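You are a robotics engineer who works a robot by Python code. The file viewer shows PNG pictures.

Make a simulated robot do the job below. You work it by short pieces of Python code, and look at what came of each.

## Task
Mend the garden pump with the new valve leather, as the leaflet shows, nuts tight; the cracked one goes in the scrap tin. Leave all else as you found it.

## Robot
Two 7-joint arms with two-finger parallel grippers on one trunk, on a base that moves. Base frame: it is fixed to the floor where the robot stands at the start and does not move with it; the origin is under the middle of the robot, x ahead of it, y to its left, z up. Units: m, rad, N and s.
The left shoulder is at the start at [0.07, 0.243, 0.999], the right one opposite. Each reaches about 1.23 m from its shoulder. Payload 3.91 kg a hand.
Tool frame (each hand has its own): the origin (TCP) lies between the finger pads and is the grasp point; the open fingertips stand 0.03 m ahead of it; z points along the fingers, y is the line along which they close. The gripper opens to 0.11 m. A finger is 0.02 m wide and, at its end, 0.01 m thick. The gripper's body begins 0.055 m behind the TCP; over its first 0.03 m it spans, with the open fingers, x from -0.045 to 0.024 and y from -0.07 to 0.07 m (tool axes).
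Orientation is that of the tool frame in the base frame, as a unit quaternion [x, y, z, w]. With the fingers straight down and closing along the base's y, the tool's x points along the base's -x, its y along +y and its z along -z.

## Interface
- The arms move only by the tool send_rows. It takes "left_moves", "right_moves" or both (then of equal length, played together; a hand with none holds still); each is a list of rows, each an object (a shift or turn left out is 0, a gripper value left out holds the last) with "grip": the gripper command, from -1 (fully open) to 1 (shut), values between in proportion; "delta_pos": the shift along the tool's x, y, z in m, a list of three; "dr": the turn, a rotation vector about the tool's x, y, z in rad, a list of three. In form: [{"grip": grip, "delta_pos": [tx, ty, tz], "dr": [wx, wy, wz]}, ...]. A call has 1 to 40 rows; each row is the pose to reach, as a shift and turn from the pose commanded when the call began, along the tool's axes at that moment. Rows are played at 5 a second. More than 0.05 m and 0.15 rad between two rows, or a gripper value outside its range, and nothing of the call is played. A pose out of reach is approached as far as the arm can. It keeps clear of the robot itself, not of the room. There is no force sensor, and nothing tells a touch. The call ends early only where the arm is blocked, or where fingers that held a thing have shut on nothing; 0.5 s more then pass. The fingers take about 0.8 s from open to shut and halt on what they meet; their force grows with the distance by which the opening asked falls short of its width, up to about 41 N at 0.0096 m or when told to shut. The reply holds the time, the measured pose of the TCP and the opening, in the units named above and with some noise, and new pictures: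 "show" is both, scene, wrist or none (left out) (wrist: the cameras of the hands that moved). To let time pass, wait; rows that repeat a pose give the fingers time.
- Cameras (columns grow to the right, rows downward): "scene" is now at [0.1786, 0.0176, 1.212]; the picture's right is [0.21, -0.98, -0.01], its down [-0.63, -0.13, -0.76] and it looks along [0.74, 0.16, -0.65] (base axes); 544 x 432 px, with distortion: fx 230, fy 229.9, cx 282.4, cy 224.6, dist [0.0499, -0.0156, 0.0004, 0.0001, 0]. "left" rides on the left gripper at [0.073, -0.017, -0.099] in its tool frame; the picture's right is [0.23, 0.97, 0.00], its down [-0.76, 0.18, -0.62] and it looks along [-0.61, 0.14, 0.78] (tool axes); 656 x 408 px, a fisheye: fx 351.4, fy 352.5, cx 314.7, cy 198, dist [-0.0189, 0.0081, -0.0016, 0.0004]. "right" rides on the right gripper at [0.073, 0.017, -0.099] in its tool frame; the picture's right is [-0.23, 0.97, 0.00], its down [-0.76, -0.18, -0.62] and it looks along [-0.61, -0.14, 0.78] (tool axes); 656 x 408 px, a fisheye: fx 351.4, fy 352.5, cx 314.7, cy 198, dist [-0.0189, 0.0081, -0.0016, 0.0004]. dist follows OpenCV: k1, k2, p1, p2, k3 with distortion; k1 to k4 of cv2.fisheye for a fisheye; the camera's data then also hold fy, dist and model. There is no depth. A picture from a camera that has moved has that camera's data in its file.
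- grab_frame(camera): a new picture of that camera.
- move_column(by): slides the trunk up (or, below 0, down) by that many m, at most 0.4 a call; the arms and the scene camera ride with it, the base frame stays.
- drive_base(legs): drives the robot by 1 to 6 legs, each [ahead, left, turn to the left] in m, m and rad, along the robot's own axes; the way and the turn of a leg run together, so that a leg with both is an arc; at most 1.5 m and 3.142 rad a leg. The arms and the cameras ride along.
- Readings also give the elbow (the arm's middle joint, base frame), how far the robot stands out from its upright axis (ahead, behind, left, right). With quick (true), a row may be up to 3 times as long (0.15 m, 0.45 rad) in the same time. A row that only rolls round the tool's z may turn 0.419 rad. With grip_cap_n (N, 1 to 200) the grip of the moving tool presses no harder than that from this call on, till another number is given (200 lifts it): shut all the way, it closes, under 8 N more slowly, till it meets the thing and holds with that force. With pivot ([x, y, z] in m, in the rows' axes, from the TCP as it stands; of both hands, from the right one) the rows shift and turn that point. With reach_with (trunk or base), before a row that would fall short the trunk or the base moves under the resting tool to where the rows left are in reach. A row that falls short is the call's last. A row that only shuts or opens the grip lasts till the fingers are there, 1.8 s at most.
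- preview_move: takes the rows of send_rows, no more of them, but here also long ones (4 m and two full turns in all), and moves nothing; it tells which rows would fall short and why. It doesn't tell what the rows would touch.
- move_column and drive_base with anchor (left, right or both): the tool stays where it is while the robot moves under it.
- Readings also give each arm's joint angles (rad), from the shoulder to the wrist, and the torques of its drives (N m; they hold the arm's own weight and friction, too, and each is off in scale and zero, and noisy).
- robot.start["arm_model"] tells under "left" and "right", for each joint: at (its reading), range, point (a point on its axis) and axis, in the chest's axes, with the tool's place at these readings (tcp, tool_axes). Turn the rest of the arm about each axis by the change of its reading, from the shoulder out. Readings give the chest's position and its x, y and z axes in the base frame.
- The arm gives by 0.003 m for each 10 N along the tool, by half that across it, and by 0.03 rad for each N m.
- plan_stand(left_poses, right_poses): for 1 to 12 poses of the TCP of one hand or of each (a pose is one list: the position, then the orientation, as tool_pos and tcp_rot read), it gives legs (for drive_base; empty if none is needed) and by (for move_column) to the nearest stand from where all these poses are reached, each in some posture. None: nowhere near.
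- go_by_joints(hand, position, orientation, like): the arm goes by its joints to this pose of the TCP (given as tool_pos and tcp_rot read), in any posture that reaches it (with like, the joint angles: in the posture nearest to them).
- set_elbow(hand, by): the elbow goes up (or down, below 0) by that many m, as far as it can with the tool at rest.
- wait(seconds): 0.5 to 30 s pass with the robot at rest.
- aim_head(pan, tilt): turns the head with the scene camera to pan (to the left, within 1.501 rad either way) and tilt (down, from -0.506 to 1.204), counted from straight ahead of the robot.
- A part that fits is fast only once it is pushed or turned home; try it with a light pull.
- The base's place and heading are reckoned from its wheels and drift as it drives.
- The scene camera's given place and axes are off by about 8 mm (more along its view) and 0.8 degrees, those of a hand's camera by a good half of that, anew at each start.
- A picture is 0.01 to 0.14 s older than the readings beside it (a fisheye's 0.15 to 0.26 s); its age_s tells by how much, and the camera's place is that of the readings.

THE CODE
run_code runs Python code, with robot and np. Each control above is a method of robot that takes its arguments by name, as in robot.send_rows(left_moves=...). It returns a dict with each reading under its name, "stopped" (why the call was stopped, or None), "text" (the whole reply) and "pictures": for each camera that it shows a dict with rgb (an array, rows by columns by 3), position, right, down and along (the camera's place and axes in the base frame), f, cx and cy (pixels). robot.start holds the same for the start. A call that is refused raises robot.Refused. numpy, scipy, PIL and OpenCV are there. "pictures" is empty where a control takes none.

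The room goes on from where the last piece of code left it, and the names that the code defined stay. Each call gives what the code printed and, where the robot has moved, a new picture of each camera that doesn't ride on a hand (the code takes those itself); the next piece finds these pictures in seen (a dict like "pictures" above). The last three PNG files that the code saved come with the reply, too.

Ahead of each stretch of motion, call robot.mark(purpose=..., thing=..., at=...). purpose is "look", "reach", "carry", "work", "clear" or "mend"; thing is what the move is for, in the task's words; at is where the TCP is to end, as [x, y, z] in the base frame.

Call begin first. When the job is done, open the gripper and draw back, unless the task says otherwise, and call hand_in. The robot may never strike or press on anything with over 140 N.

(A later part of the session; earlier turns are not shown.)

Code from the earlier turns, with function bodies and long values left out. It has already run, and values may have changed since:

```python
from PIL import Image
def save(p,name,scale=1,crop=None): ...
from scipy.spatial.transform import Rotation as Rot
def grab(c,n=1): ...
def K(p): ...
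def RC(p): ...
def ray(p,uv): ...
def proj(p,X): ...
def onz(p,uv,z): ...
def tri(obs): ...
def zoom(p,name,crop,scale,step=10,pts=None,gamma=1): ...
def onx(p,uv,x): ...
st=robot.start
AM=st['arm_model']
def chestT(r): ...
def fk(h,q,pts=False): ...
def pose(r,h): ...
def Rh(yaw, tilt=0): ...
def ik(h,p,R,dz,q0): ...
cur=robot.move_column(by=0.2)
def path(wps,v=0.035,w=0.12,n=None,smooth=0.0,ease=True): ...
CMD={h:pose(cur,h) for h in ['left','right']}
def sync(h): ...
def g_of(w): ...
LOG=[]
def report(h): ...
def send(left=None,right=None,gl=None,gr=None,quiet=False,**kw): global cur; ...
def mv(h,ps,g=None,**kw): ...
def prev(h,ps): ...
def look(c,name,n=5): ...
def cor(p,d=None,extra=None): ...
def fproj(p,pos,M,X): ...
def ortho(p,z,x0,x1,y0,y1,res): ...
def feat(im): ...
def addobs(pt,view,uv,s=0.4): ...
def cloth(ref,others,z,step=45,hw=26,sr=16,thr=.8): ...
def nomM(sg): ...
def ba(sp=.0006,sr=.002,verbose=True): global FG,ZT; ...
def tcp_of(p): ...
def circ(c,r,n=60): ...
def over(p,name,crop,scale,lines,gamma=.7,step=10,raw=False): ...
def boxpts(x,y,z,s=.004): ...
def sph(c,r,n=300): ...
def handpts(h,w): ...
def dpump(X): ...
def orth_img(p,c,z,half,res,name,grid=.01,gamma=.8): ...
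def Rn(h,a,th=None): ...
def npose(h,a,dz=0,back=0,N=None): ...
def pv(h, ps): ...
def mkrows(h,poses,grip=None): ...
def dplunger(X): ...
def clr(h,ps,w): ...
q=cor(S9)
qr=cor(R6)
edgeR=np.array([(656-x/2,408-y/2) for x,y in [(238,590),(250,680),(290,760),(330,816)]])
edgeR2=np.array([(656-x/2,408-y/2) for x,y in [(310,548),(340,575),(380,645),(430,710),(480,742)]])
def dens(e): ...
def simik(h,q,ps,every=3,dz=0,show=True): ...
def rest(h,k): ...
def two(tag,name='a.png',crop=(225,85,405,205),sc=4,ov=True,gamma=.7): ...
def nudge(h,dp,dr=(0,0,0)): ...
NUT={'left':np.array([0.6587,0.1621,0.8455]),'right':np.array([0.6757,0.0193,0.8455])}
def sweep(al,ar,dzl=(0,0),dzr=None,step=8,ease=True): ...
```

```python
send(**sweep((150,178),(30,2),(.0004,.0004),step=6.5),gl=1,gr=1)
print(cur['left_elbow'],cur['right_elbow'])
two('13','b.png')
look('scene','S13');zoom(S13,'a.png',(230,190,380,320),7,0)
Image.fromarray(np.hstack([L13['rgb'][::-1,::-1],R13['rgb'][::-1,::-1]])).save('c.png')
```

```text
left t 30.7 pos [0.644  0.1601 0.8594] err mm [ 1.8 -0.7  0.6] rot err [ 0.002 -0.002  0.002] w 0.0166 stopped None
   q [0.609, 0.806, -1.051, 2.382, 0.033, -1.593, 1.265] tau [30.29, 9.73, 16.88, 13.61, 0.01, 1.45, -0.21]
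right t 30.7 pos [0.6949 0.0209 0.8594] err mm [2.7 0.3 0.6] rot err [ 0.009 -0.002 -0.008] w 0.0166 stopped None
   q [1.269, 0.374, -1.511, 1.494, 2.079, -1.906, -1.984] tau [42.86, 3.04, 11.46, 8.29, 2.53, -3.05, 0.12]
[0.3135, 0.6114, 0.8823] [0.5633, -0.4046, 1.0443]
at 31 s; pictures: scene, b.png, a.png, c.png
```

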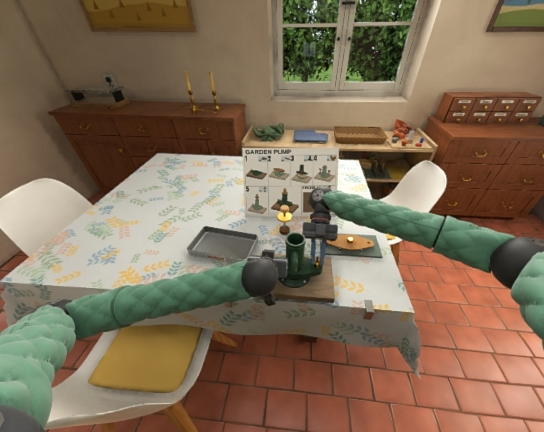

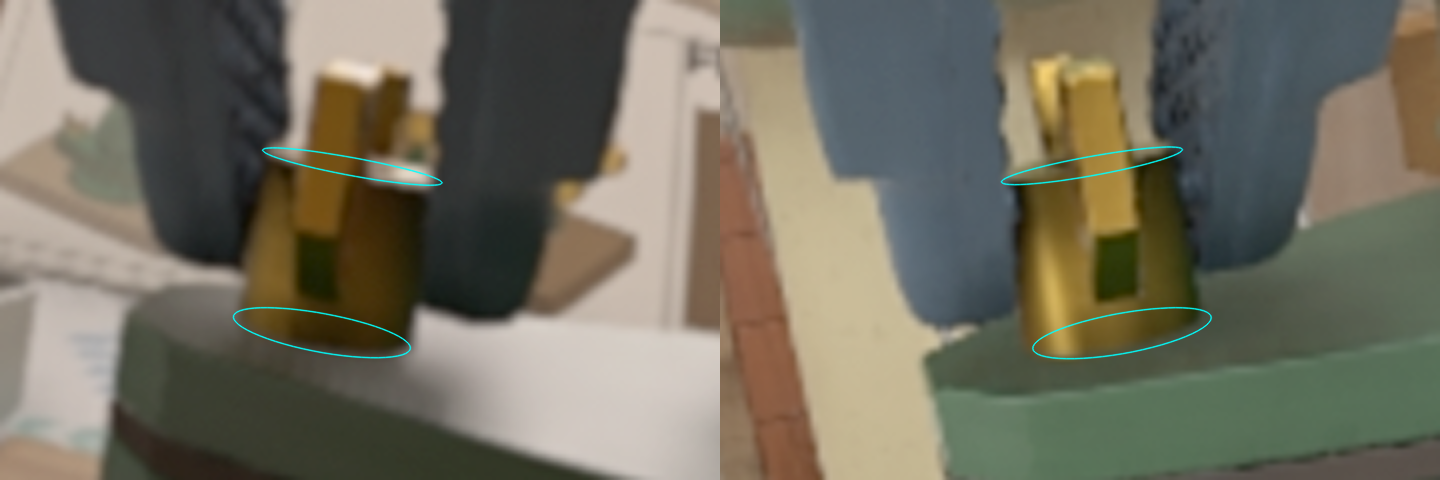

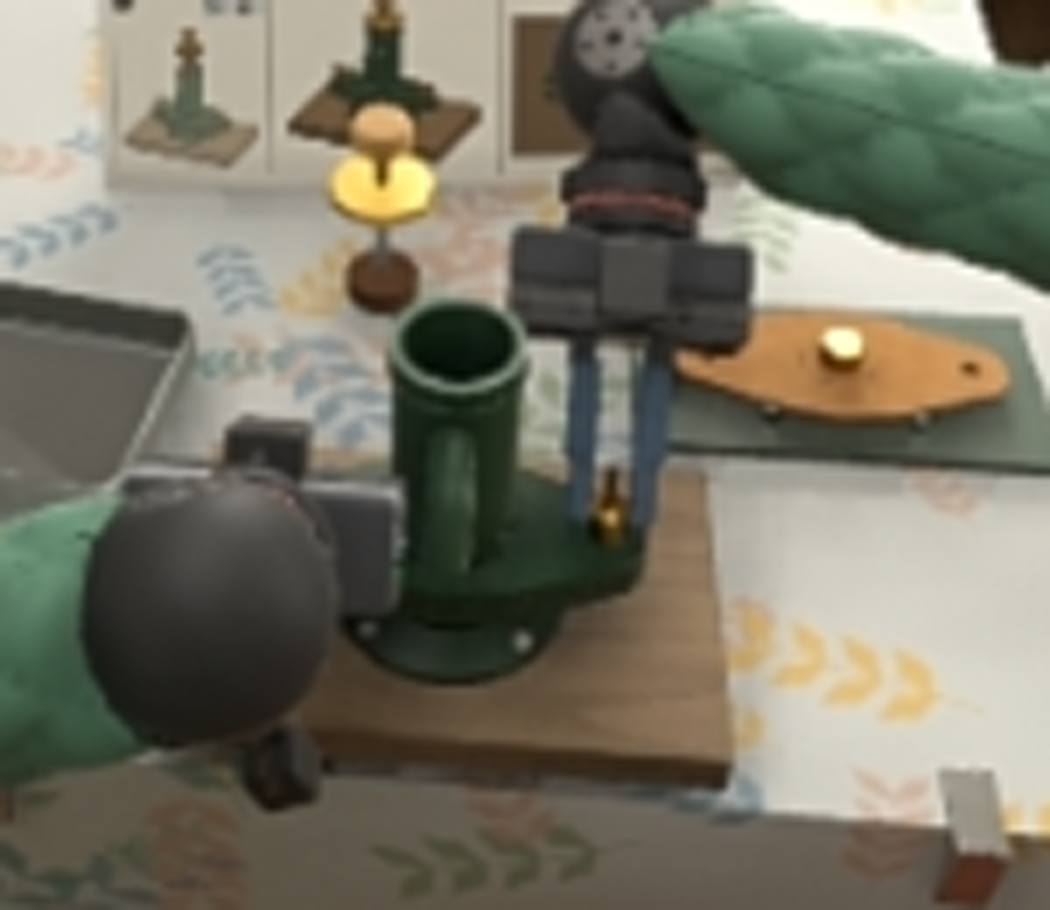

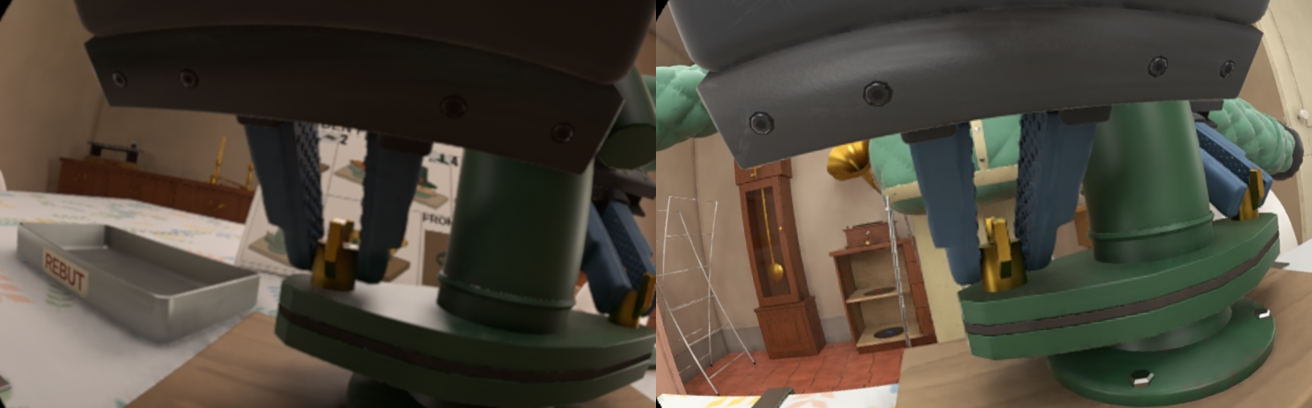

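```python
def wristinfo(r,h):
    p,R=pose(r,h);T,P,A=fk(h,r[h+'_joint angles'],True);M=R.as_matrix()@T[:3,:3].T
    return p,R,(P-T[:3,3])@M.T+p,A@M.T,np.array(r[h+'_joint torques'])
FREE=[st]+LOG[:9]
GM={}
def greg(r,h):
    p,R,P,A,t=wristinfo(r,h);Y=np.zeros((7,5+7))
    pts=[((P[1]+P[3])/2,3),(P[3],3),(P[5],5),(p-R.apply([0,0,.09]),7),(p+R.apply([.07,0,-.09]),7)]
    for k,(X,n) in enumerate(pts):
        for j in range(n): Y[j,k]=A[j]@np.cross(X-P[j],[0,0,9.81])
    Y[:,5:]=np.eye(7);return Y,t
WT=1/np.array([2,2,1.2,2,.15,.2,.08])
def fitg():
    for h in ['left','right']:
        Ys,ts=zip(*[greg(r,h) for r in FREE]);Y=np.vstack([y*WT[:,None] for y in Ys]+[np.c_[np.zeros((7,5)),np.diag(WT)],np.c_[.01*np.eye(5),np.zeros((5,7))]]);t=np.r_[np.concatenate([a*WT for a in ts]),np.zeros(12)]
        GM[h]=np.linalg.lstsq(Y,t,rcond=None)[0]
fitg();print(GM)
def force(h,r=None,off=0.025,mz=True):
    r=cur if r is None else r
    Y,t=greg(r,h);e=t-Y@GM[h];p,R,P,A,_=wristinfo(r,h);X=p+R.apply([0,0,off])
    J=np.c_[np.cross(A,X-P),A[:,2]]
    if not mz: J=J[:,:3]
    return np.linalg.lstsq(J*WT[:,None],e*WT,rcond=None)[0].round(2)
for r in LOG: print(r['t'],force('left',r),force('right',r))
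zoom(R13,'a.png',(25,160,125,290),8,0,gamma=.7);Image.open('a.png').rotate(180).save('a.png')
```

```text
{'left': array([ 1.9569,  4.8495,  3.1204,  1.0026,  0.153 ,  0.7209, -1.2523,
        0.1896,  1.0856,  0.1447,  0.2006, -0.2146]), 'right': array([ 2.3238,  5.5246,  1.0943,  1.3158, -0.0765, -1.0338,  0.0925,
       -1.6617,  1.9216, -0.0512, -0.0475,  0.2492])}
6.1 [-0.17  0.68  1.67 -0.09] [-0.48  0.26 -0.11  0.04]
7.5 [ 0.58 -0.95  0.13 -0.17] [-0.01 -0.04 -0.35  0.03]
8.6 [ 0.09 -0.25 -1.26  0.07] [ 0.69 -1.11 -0.22  0.05]
11.1 [ 0.56 -0.96  0.93  0.01] [-0.36  0.08  0.9  -0.01]
15.6 [-0.09 -0.45  2.01 -0.03] [ 0.09  1.52 -0.93 -0.02]
16.9 [-0.08  0.18  2.04 -0.03] [-0.34  1.   -0.04 -0.03]
17.8 [-0.78 -0.26 -1.25  0.05] [-0.29 -0.19 -0.63 -0.23]
23.0 [-0.29 -1.32 -1.33 -0.02] [-0.77  1.41 -1.49 -0.06]
24.9 [-0.35  1.66  1.14  0.13] [-0.35  0.56  0.23 -0.06]
26.0 [ 1.99 -2.46 -1.56  0.29] [-4.97  0.05 -0.97 -0.16]
29.1 [ 2.89 -5.74 -3.2  -0.21] [-12.39  -8.28   3.34  -0.06]
30.7 [ 1.76 -5.13 -2.34  0.01] [-12.52  -8.01   5.39   0.2 ]
at 31 s; pictures: a.png
```

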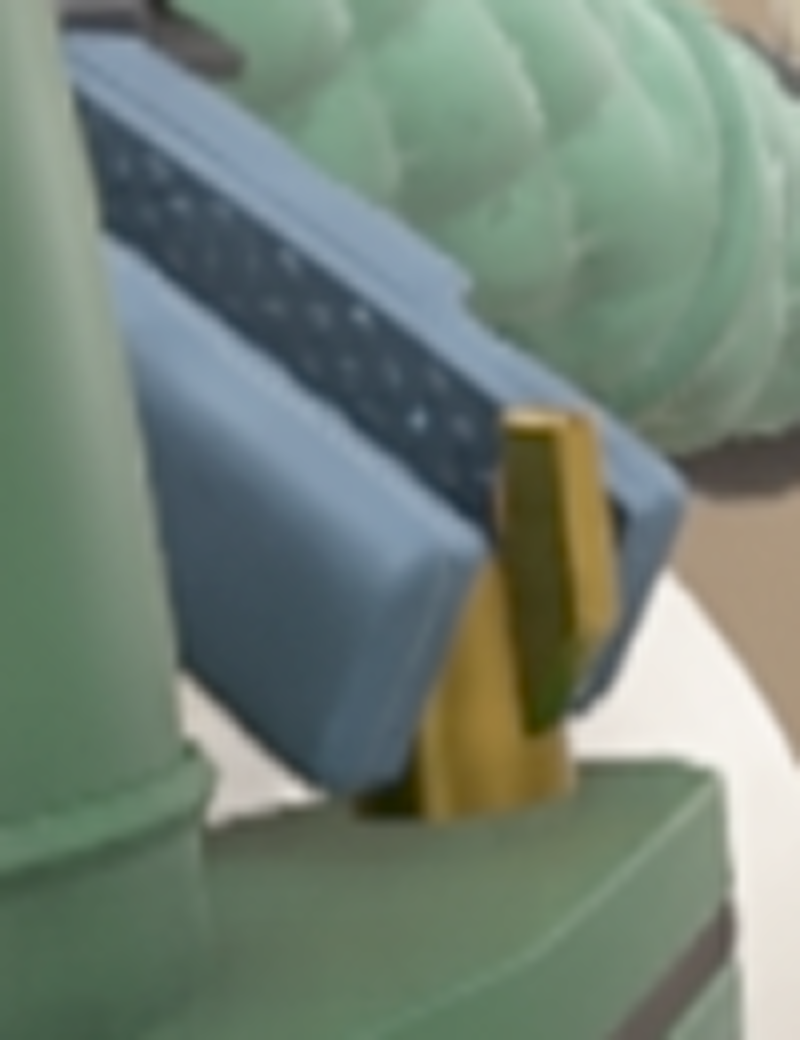

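```python
nudge('right',[0,-.0012,.0006])
GOPEN=g_of(.042)
def cat(*ds): return dict(left=sum([d['left'] for d in ds],[]),right=sum([d['right'] for d in ds],[]))
def hold(al,ar,dzl=0,dzr=None,n=1): return dict(left=[npose('left',al,dzl)]*n,right=[npose('right',ar,dzl if dzr is None else dzr)]*n)
send(left=[CMD['left']],right=[CMD['right']],gl=GOPEN,gr=GOPEN)
FREE.append(cur)
two('14','a.png')
send(**sweep((178,0),(2,178),(.0004,.0002)),gl=GOPEN,gr=GOPEN)
FREE.append(cur);print(force('left'),force('right'),cur['left_elbow'],cur['right_elbow'])
two('15','b.png')
Image.fromarray(np.hstack([L15['rgb'][::-1,::-1],R15['rgb'][::-1,::-1]])).save('c.png')
```

```text
left t 31.7 pos [0.6423 0.1601 0.8587] err mm [ 0.1 -0.7 -0.1] rot err [-0.003 -0.     0.007] w 0.0418 stopped None
   q [0.606, 0.805, -1.049, 2.379, 0.033, -1.592, 1.269] tau [31.98, 12.9, 16.27, 10.46, -0.57, 0.24, -0.18]
right t 31.7 pos [0.6925 0.0188 0.8596] err mm [ 0.3 -0.6  0.2] rot err [-0.005  0.006 -0.003] w 0.0416 stopped None
   q [1.269, 0.37, -1.515, 1.491, 2.082, -1.92, -1.981] tau [44.39, 0.41, 11.88, 5.23, 0.84, -0.4, 0.32]
left t 37.5 pos [0.6745 0.1633 0.8584] err mm [-0.6 -0.7 -0.2] rot err [-0.004  0.003  0.004] w 0.0418 stopped None
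   q [1.237, 0.707, -1.487, 1.667, 2.101, -1.864, -1.983] tau [51.52, 3.55, 24.25, 5.79, 0.47, -0.38, -0.12]
right t 37.5 pos [0.6584 0.0172 0.8585] err mm [-0.9  0.4 -0.1] rot err [ 0.005  0.003 -0.002] w 0.0416 stopped None
   q [0.833, 0.548, -1.297, 2.244, 0.075, -1.573, 1.258] tau [28.95, 4.8, 8.63, 10.11, -1.2, 0.27, 0.22]
[ 1.12  2.08 -0.5   0.13] [-1.76 -0.29  2.06  0.02] [0.4813, 0.5654, 1.0584] [0.4327, -0.4946, 0.8863]
at 38 s; pictures: scene, a.png, b.png, c.png
```

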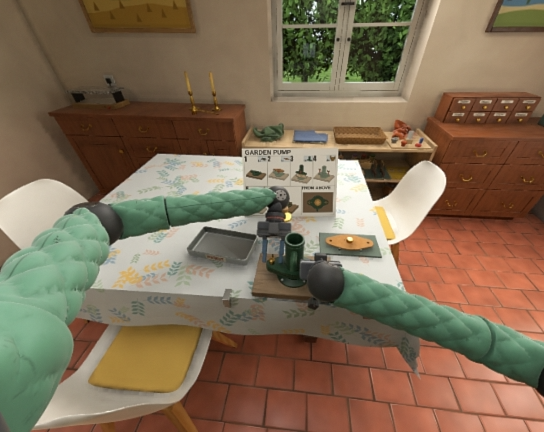

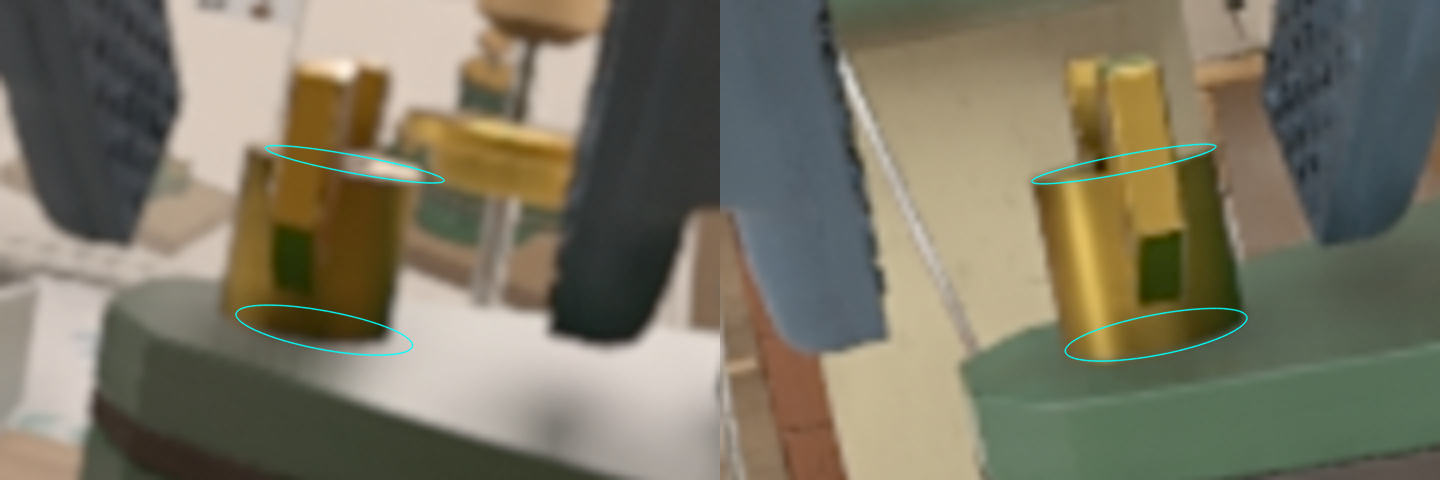

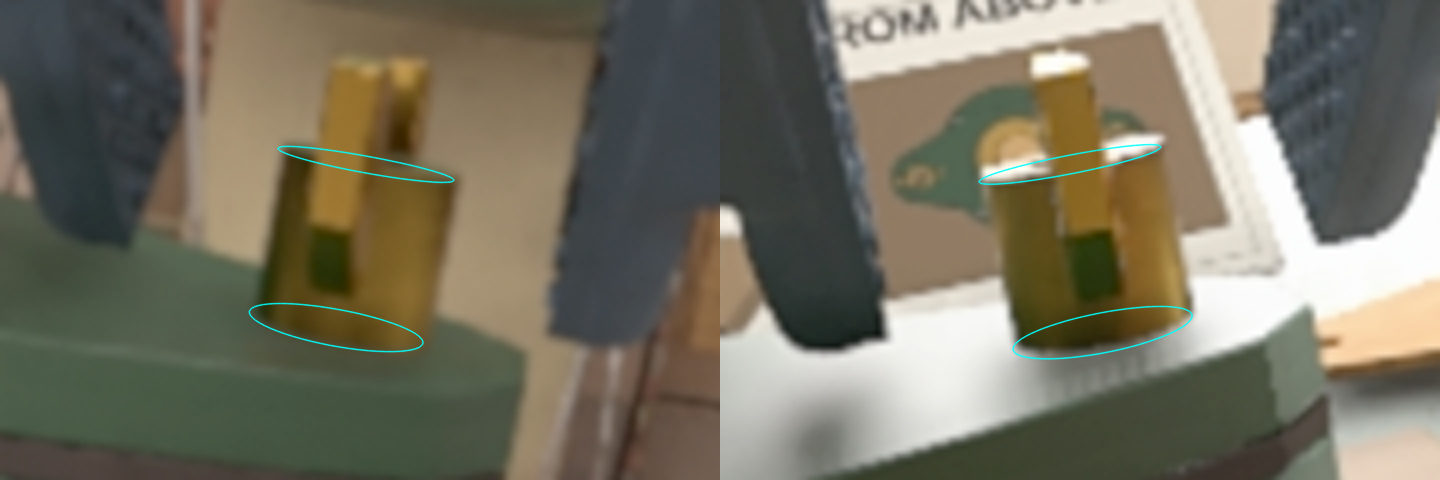

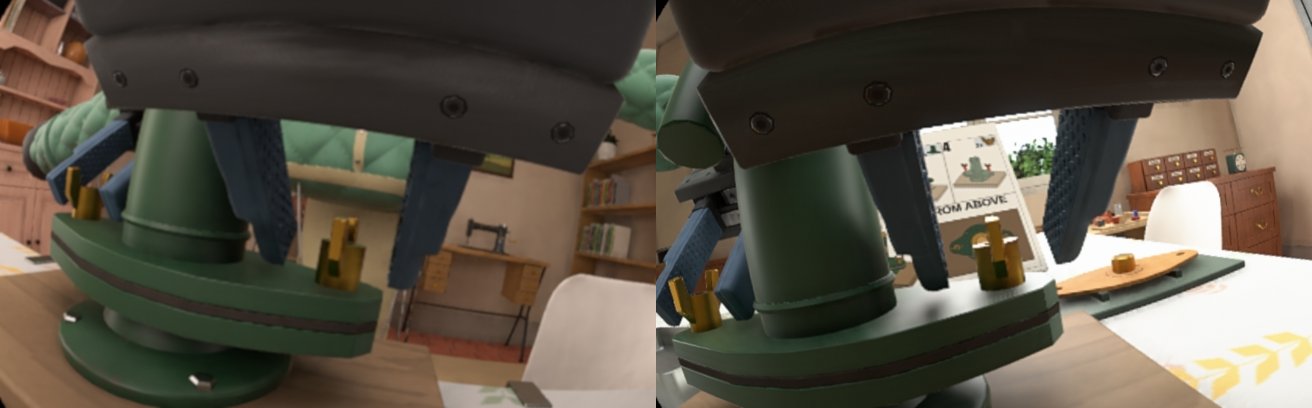

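```python
fitg()
NUT['left'][1]=0.1636;NUT['right'][1]=0.0210
send(**hold(0,178,.0003),gl=1,gr=1,quiet=True);print(force('left'),force('right'))
two('16','a.png')
send(**sweep((0,180),(178,-2),(.0003,.0012)),gl=1,gr=1);print(force('left'),force('right'),cur['left_elbow'])
two('17','b.png')
def cross(tag,name):
    zoom(globals()['R'+tag],'t1.png',(10,160,130,290),5,0,gamma=.7);zoom(globals()['L'+tag],'t2.png',(0,50,120,180),5,0,gamma=.6)
    Image.fromarray(np.hstack([np.array(Image.open(t).rotate(180)) for t in('t1.png','t2.png')])).save(name)
    import os;os.remove('t1.png');os.remove('t2.png')
cross('17','c.png')
```

```text
[-2.63 -1.87  0.    0.36] [0.44 5.98 1.91 0.16]
left t 43.9 pos [0.6426 0.1596 0.8603] err mm [ 0.3 -2.1  0.7] rot err [-0.001 -0.001  0.004] w 0.0156 stopped None
   q [0.782, 0.852, -1.246, 2.379, 0.073, -1.611, 1.428] tau [31.66, 14.94, 16.33, 10.37, -0.58, -1.11, -0.27]
right t 43.9 pos [0.6906 0.0218 0.8593] err mm [-1.5 -1.7 -0.3] rot err [-0.001  0.004 -0.001] w 0.0159 stopped None
   q [1.389, 0.346, -1.691, 1.484, 2.162, -1.854, -2.091] tau [46.89, -4.46, 12.97, 3.84, 1.7, 0.3, 0.11]
[-0.82  6.59 -1.26 -0.1 ] [-2.13  6.25  1.    0.23] [0.349, 0.6267, 0.938]
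at 44 s; pictures: scene, a.png, b.png, c.png
```

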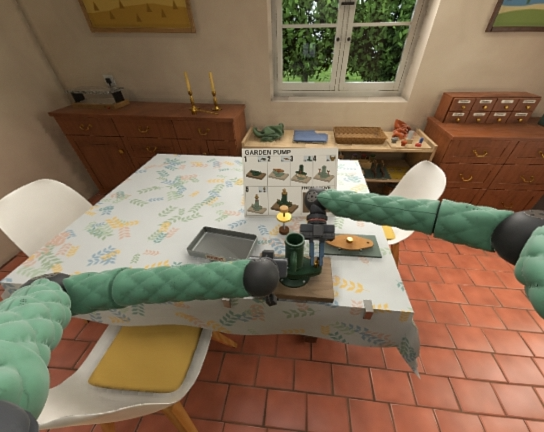

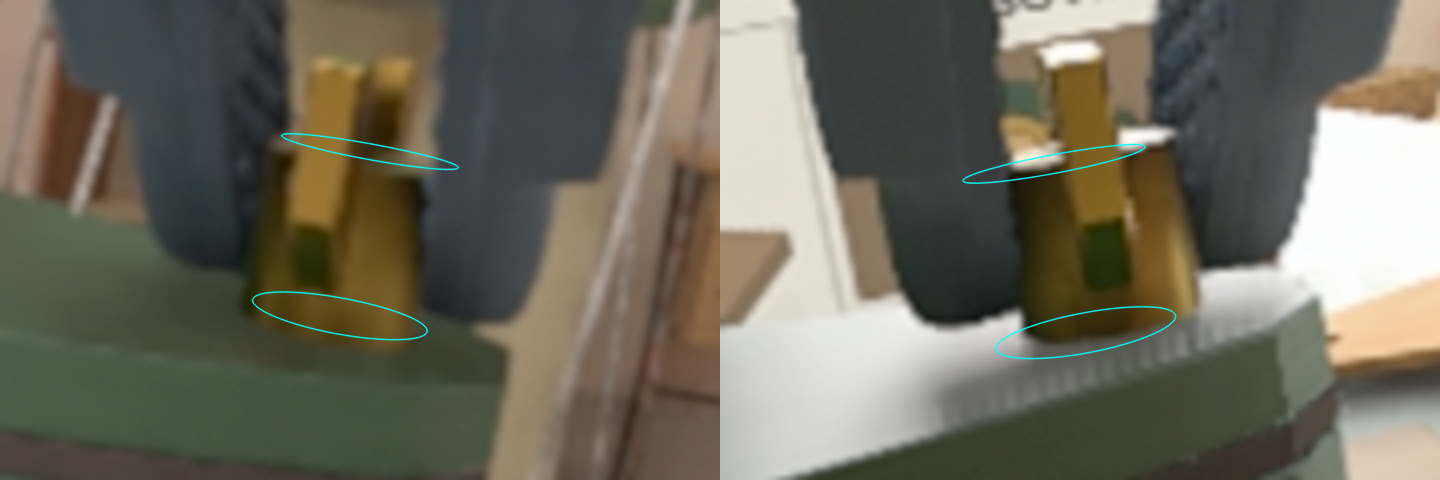

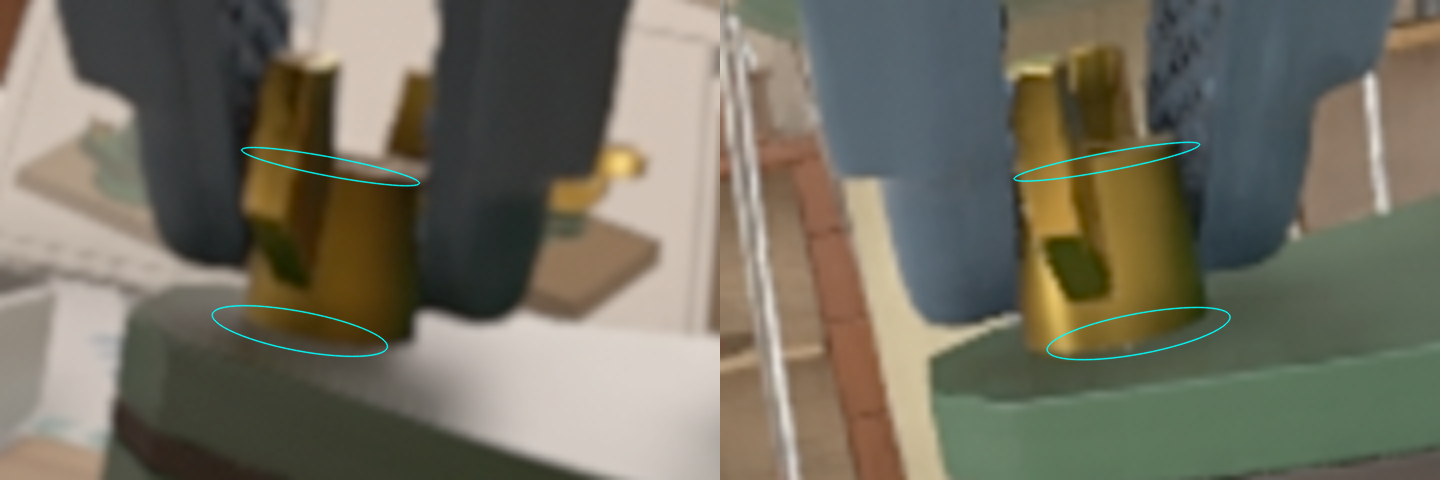

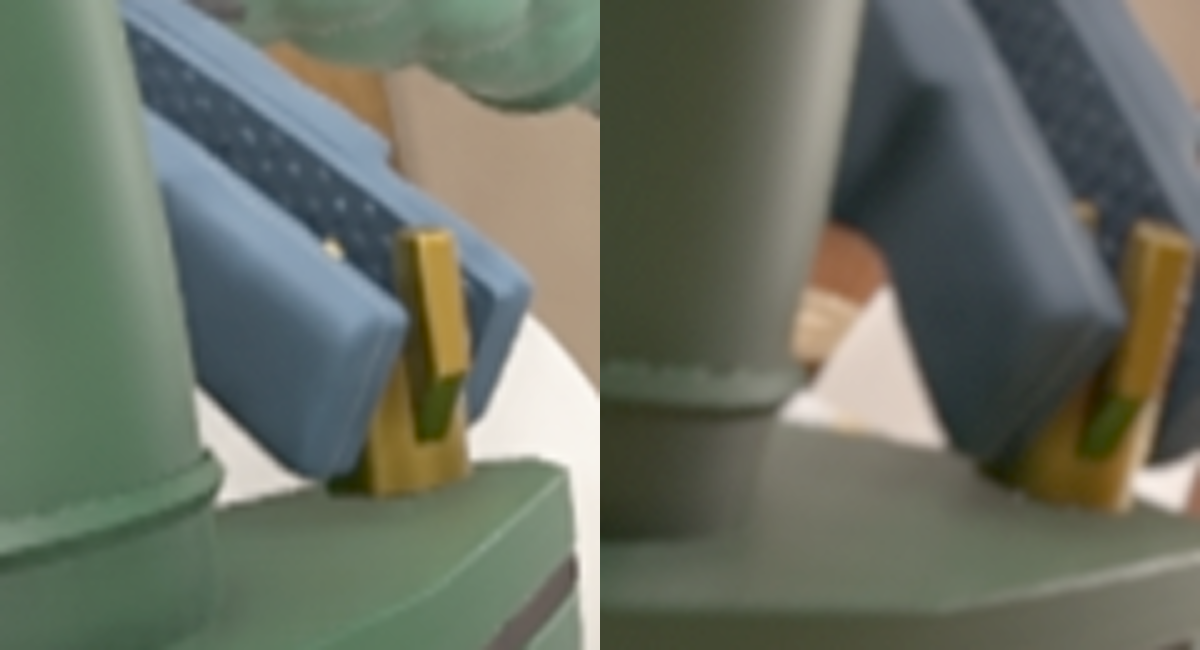

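```python
NUT['left'][1]=0.1627;NUT['right'][1]=0.0198
send(**hold(180,-2,.0045),gl=1,gr=1);print(force('left'),force('right'))
two('18','b.png');cross('18','c.png')
```

```text
left t 44.5 pos [0.6426 0.1595 0.8603] err mm [ 0.3 -1.3 -2.6] rot err [-0.002 -0.001  0.007] w 0.0156 stopped None
   q [0.785, 0.85, -1.244, 2.382, 0.075, -1.62, 1.429] tau [36.7, 14.24, 21.03, 11.84, -2.04, -0.5, -0.34]
right t 44.5 pos [0.6905 0.0219 0.8593] err mm [-1.6 -0.4 -3.6] rot err [-0.001  0.004  0.003] w 0.0159 stopped None
   q [1.415, 0.346, -1.726, 1.489, 2.185, -1.833, -2.103] tau [52.79, -4.77, 16.33, 3.6, 3.16, -0.22, 0.13]
[ 2.02  5.61  5.88 -0.22] [-2.54  7.35  9.9   0.18]
at 45 s; pictures: scene, b.png, c.png
```

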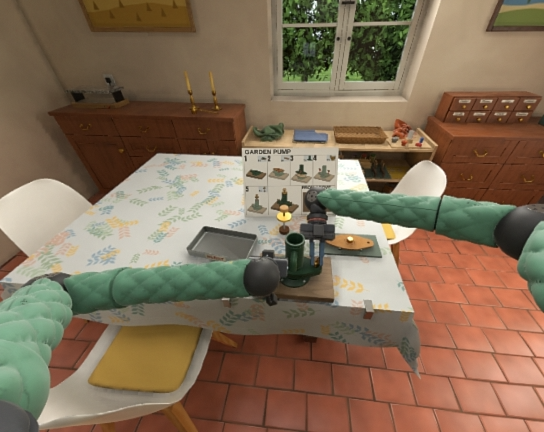

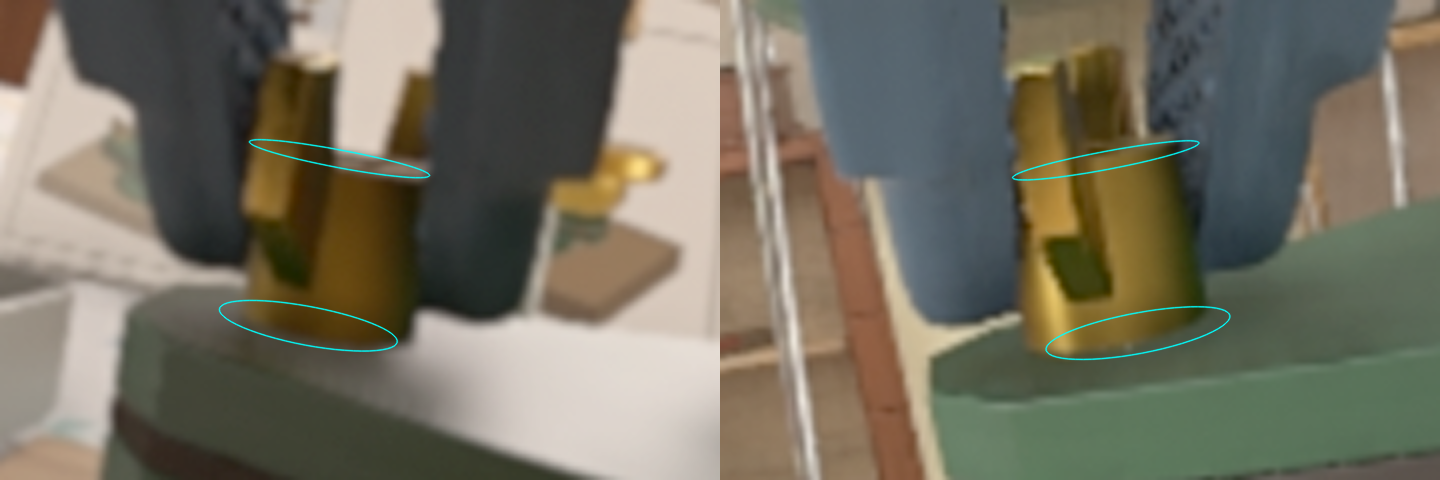

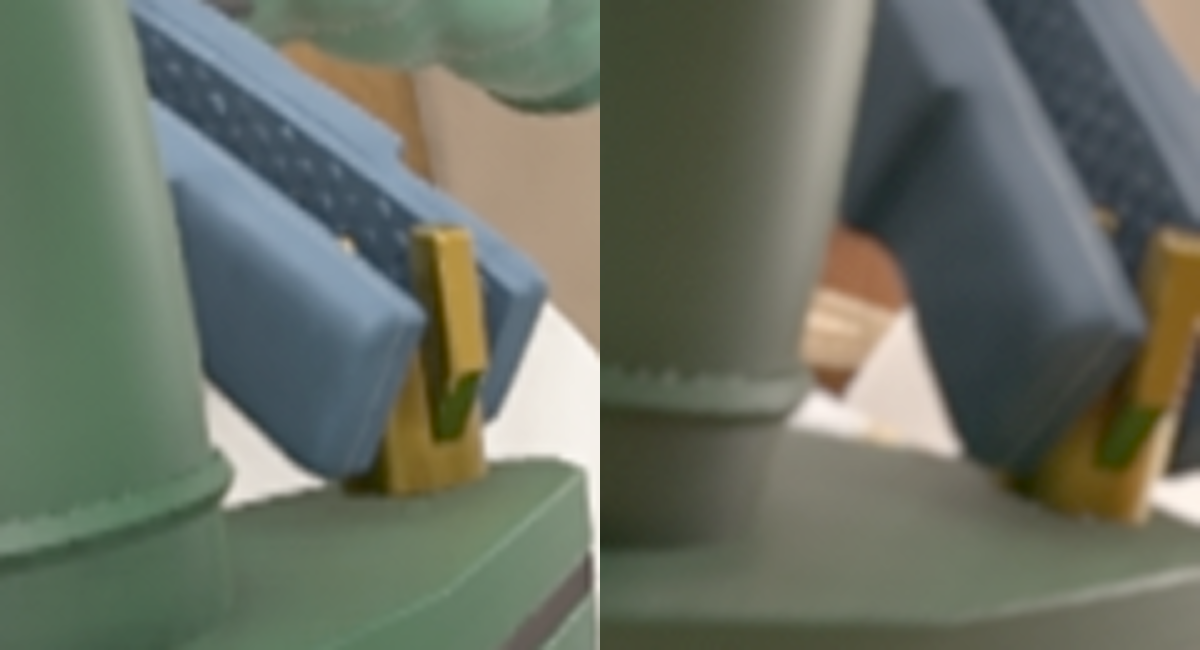

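```python
send(**hold(180,-2,.0015),gl=GOPEN,gr=GOPEN,quiet=True)
send(**sweep((180,-2),(-2,179),(.0015,.001)),gl=GOPEN,gr=GOPEN);FREE.append(cur)
two('19','a.png')
send(**hold(-2,179,.001),gl=1,gr=1);print(force('left'),force('right'))
two('20','b.png');
```

```text
left t 51.1 pos [0.6776 0.1619 0.8589] err mm [ 2.4 -2.1 -0.5] rot err [0.001 0.003 0.003] w 0.0415 stopped None
   q [1.323, 0.7, -1.6, 1.663, 2.136, -1.833, -2.035] tau [53.03, 3.63, 21.83, 3.91, 0.45, -0.57, -0.35]
right t 51.1 pos [0.6589 0.0169 0.8578] err mm [-0.4 -0.7 -1.6] rot err [ 0.004  0.001 -0.   ] w 0.0416 stopped None
   q [1.014, 0.571, -1.485, 2.246, 0.131, -1.576, 1.435] tau [31.47, 3.62, 9.11, 8.22, -1.25, 0.11, 0.26]
left t 52.0 pos [0.6765 0.164  0.8583] err mm [ 1.3 -0.  -1.1] rot err [0.003 0.003 0.002] w 0.0161 stopped None
   q [1.321, 0.7, -1.6, 1.662, 2.135, -1.834, -2.037] tau [52.42, 0.41, 23.24, 4.98, 1.39, 0.71, -0.5]
right t 52.0 pos [0.6591 0.0171 0.8576] err mm [-0.2 -0.5 -1.8] rot err [ 0.002  0.003 -0.005] w 0.016 stopped None
   q [1.012, 0.569, -1.484, 2.244, 0.134, -1.578, 1.435] tau [31.57, 1.37, 9.71, 10.26, -1.38, 0.74, 0.3]
[-1.58 -6.3  -0.78 -0.44] [-1.75  3.28  2.56 -0.09]
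at 52 s; pictures: scene, a.png, b.png
```

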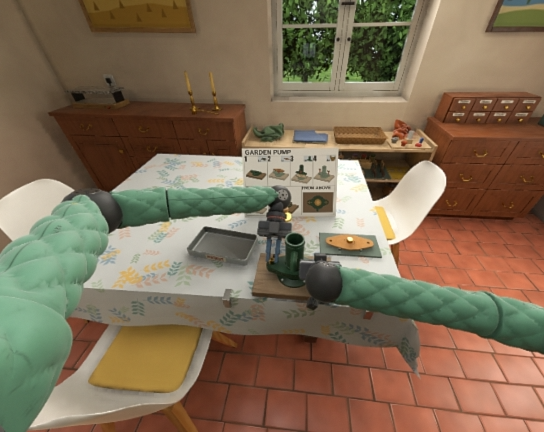

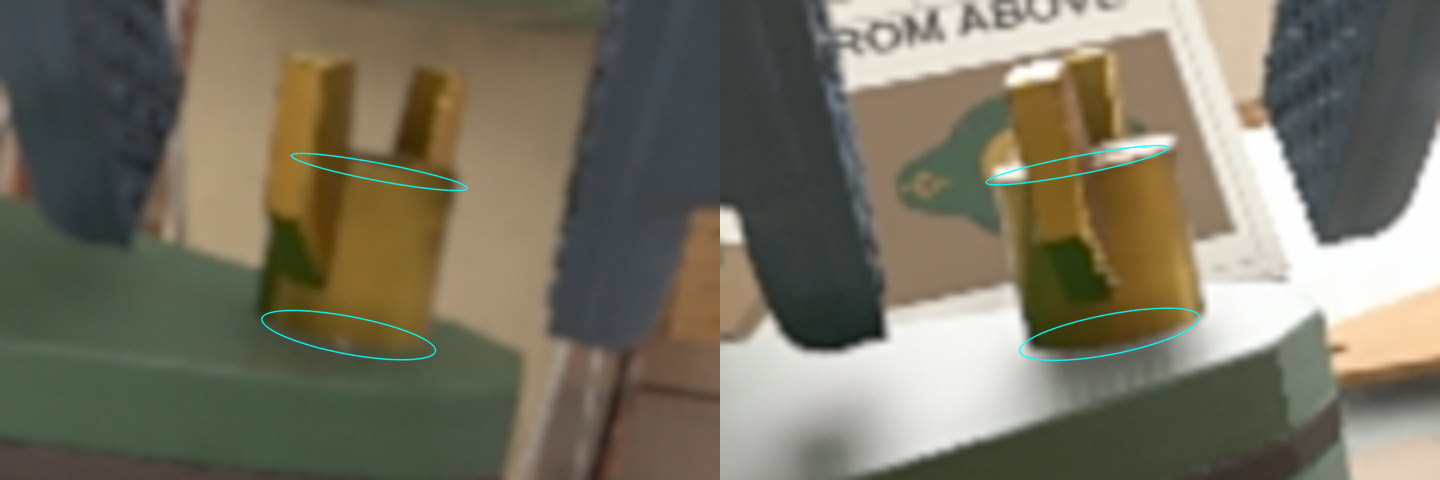

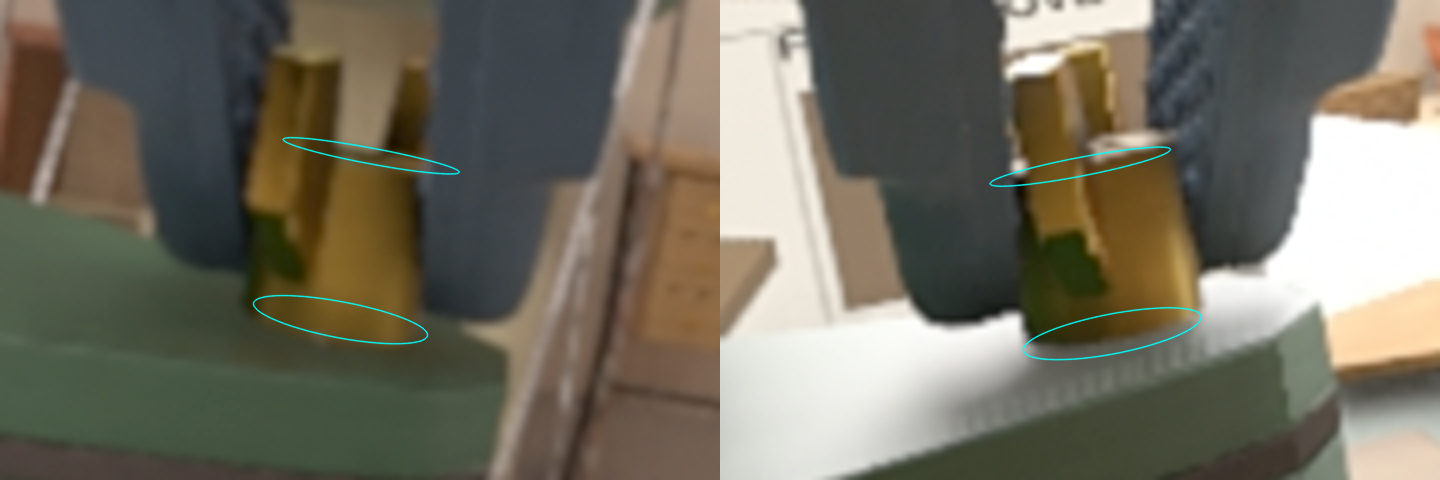

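```python
def settle(t=.5):
    global cur
    cur=robot.wait(seconds=t);LOG.append(cur)
send(**cat(sweep((-2,180),(179,-3),(.001,.003)),hold(180,-3,.0055)),gl=1,gr=1);print(force('left'),force('right'),cur['left_elbow'])
two('21','b.png');cross('21','c.png')
```

```text
left t 57.4 pos [0.6452 0.1599 0.8605] err mm [ 2.9 -0.9 -3.4] rot err [-0.003  0.003  0.003] w 0.0161 stopped None
   q [0.829, 0.859, -1.29, 2.381, 0.093, -1.614, 1.456] tau [43.89, 9.7, 25.3, 12.62, -3.02, 0.62, -0.28]
right t 57.4 pos [0.6922 0.0218 0.86  ] err mm [ 0.2 -0.8 -3.9] rot err [ 0.004  0.    -0.001] w 0.0159 stopped None
   q [1.447, 0.339, -1.766, 1.489, 2.201, -1.813, -2.135] tau [48.36, -6.21, 14.66, 7.01, 3.51, 0.08, 0.22]
[ 4.77  0.5  11.46 -0.11] [-8.61  8.34  6.21  0.04] [0.3575, 0.6276, 0.9473]
at 57 s; pictures: scene, b.png, c.png
```

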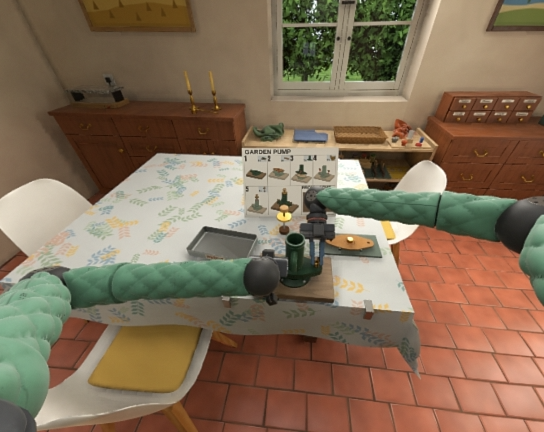

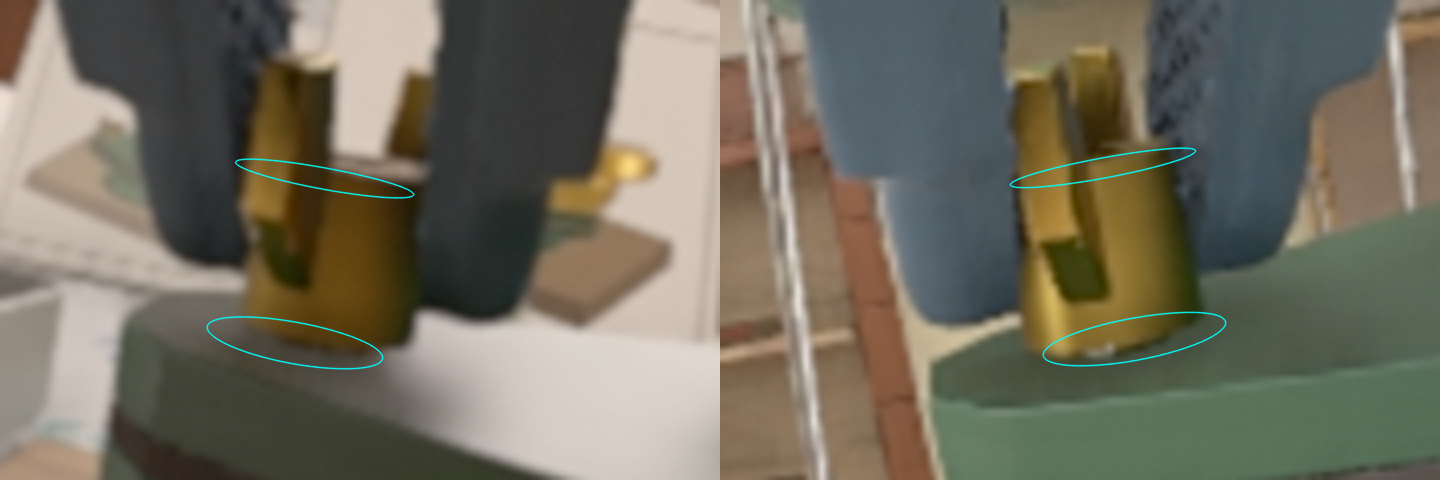

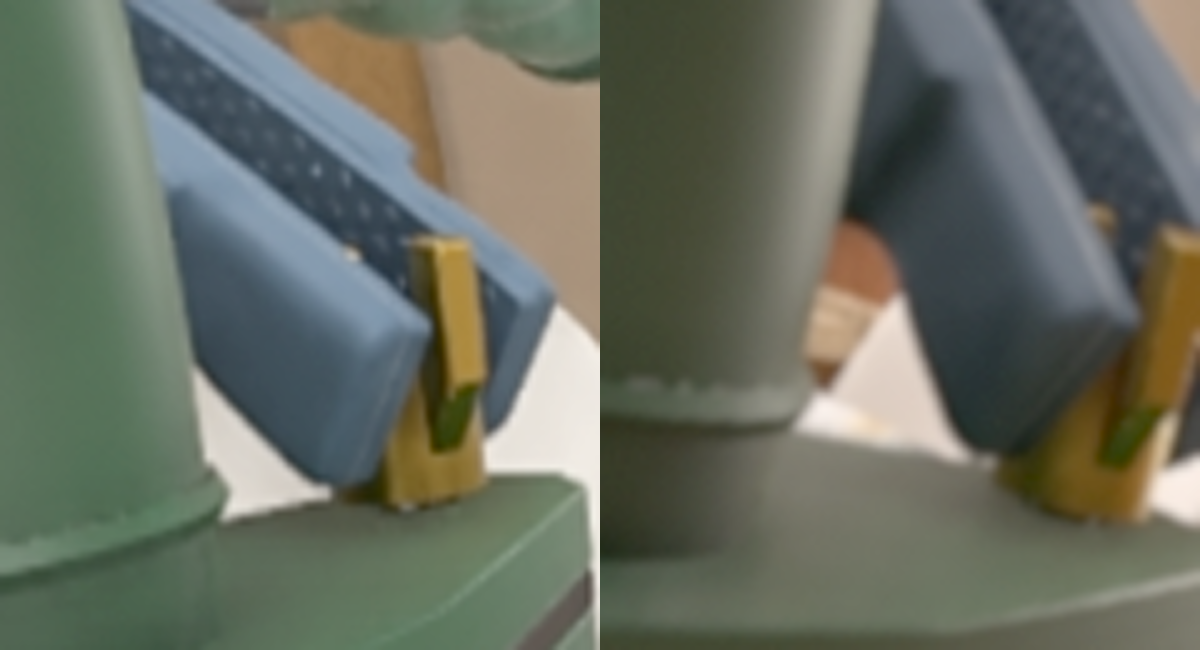

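```python
def trim(h,k=.5,kr=.3):
    p,R=pose(cur,h);nudge(h,k*(p-CMD[h][0]),kr*(R*CMD[h][1].inv()).as_rotvec())
nudge('left',[.0012,-.0007,0]);nudge('right',[0,0,-.0005])
def unscrew(z0,tag):
    send(**hold(180,-3,z0+.0005),gl=GOPEN,gr=GOPEN,quiet=True)
    send(**sweep((180,-2),(-3,179),(z0+.0005,z0)),gl=GOPEN,gr=GOPEN);FREE.append(cur)
    two(tag+'a','a.png')
    for h in CMD: trim(h,.4,.2)
    send(**hold(-2,179,z0),gl=1,gr=1);print(force('left'),force('right'))
    assert max(cur['left_width'],cur['right_width'])<.019
    send(**cat(sweep((-2,180),(179,-3),(z0,z0+.002)),hold(180,-3,z0+.0045)),gl=1,gr=1);print(force('left'),force('right'),cur['left_elbow'])
    two(tag,'b.png');cross(tag,'c.png')
unscrew(.0016,'22')
```

```text
left t 65.5 pos [0.6746 0.1629 0.8587] err mm [-0.6 -1.1 -1.3] rot err [-0.005  0.004  0.006] w 0.0418 stopped None
   q [1.347, 0.703, -1.637, 1.669, 2.152, -1.81, -2.049] tau [53.05, 1.95, 22.41, 3.94, 0.55, -0.3, -0.31]
right t 65.5 pos [0.6595 0.0161 0.8599] err mm [ 0.2 -1.5 -0.1] rot err [0.001 0.003 0.001] w 0.0417 stopped None
   q [1.031, 0.571, -1.499, 2.246, 0.143, -1.576, 1.445] tau [31.18, 4.29, 9.52, 8.81, -1.15, 0.22, 0.28]
left t 66.4 pos [0.6738 0.1636 0.8603] err mm [-1.4 -0.4  0.3] rot err [ 0.002 -0.003  0.005] w 0.0159 stopped None
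   q [1.349, 0.703, -1.637, 1.672, 2.149, -1.812, -2.044] tau [52.43, 1.13, 22.9, 5.39, 1.09, -0.11, -0.39]
right t 66.4 pos [0.6592 0.0158 0.8602] err mm [-0.1 -1.8  0.2] rot err [ 0.001  0.005 -0.004] w 0.0155 stopped None
   q [1.031, 0.569, -1.497, 2.246, 0.145, -1.58, 1.445] tau [30.67, 0.97, 8.79, 9.78, -0.49, 0.7, 0.21]
[-2.51 -2.05 -0.47 -0.29] [-4.25  2.83 -0.26  0.05]
left t 71.8 pos [0.6458 0.1621 0.862 ] err mm [ 3.5  1.3 -2.5] rot err [-0.003 -0.007 -0.004] w 0.0159 stopped None
   q [0.871, 0.871, -1.333, 2.382, 0.096, -1.604, 1.482] tau [36.58, 9.53, 19.1, 14.58, -1.07, 0.27, -0.08]
right t 71.8 pos [0.6913 0.0237 0.8609] err mm [-0.7  1.1 -3.6] rot err [ 0.    -0.    -0.004] w 0.0155 stopped None
   q [1.459, 0.335, -1.782, 1.491, 2.215, -1.806, -2.133] tau [49.7, -4.97, 15.26, 6.37, 3.88, -1.49, 0.19]
[-3.29 -1.05  5.55  0.21] [-10.46   3.07  10.77   0.09] [0.3616, 0.6335, 0.9621]
at 72 s; pictures: scene, a.png, b.png, c.png
```

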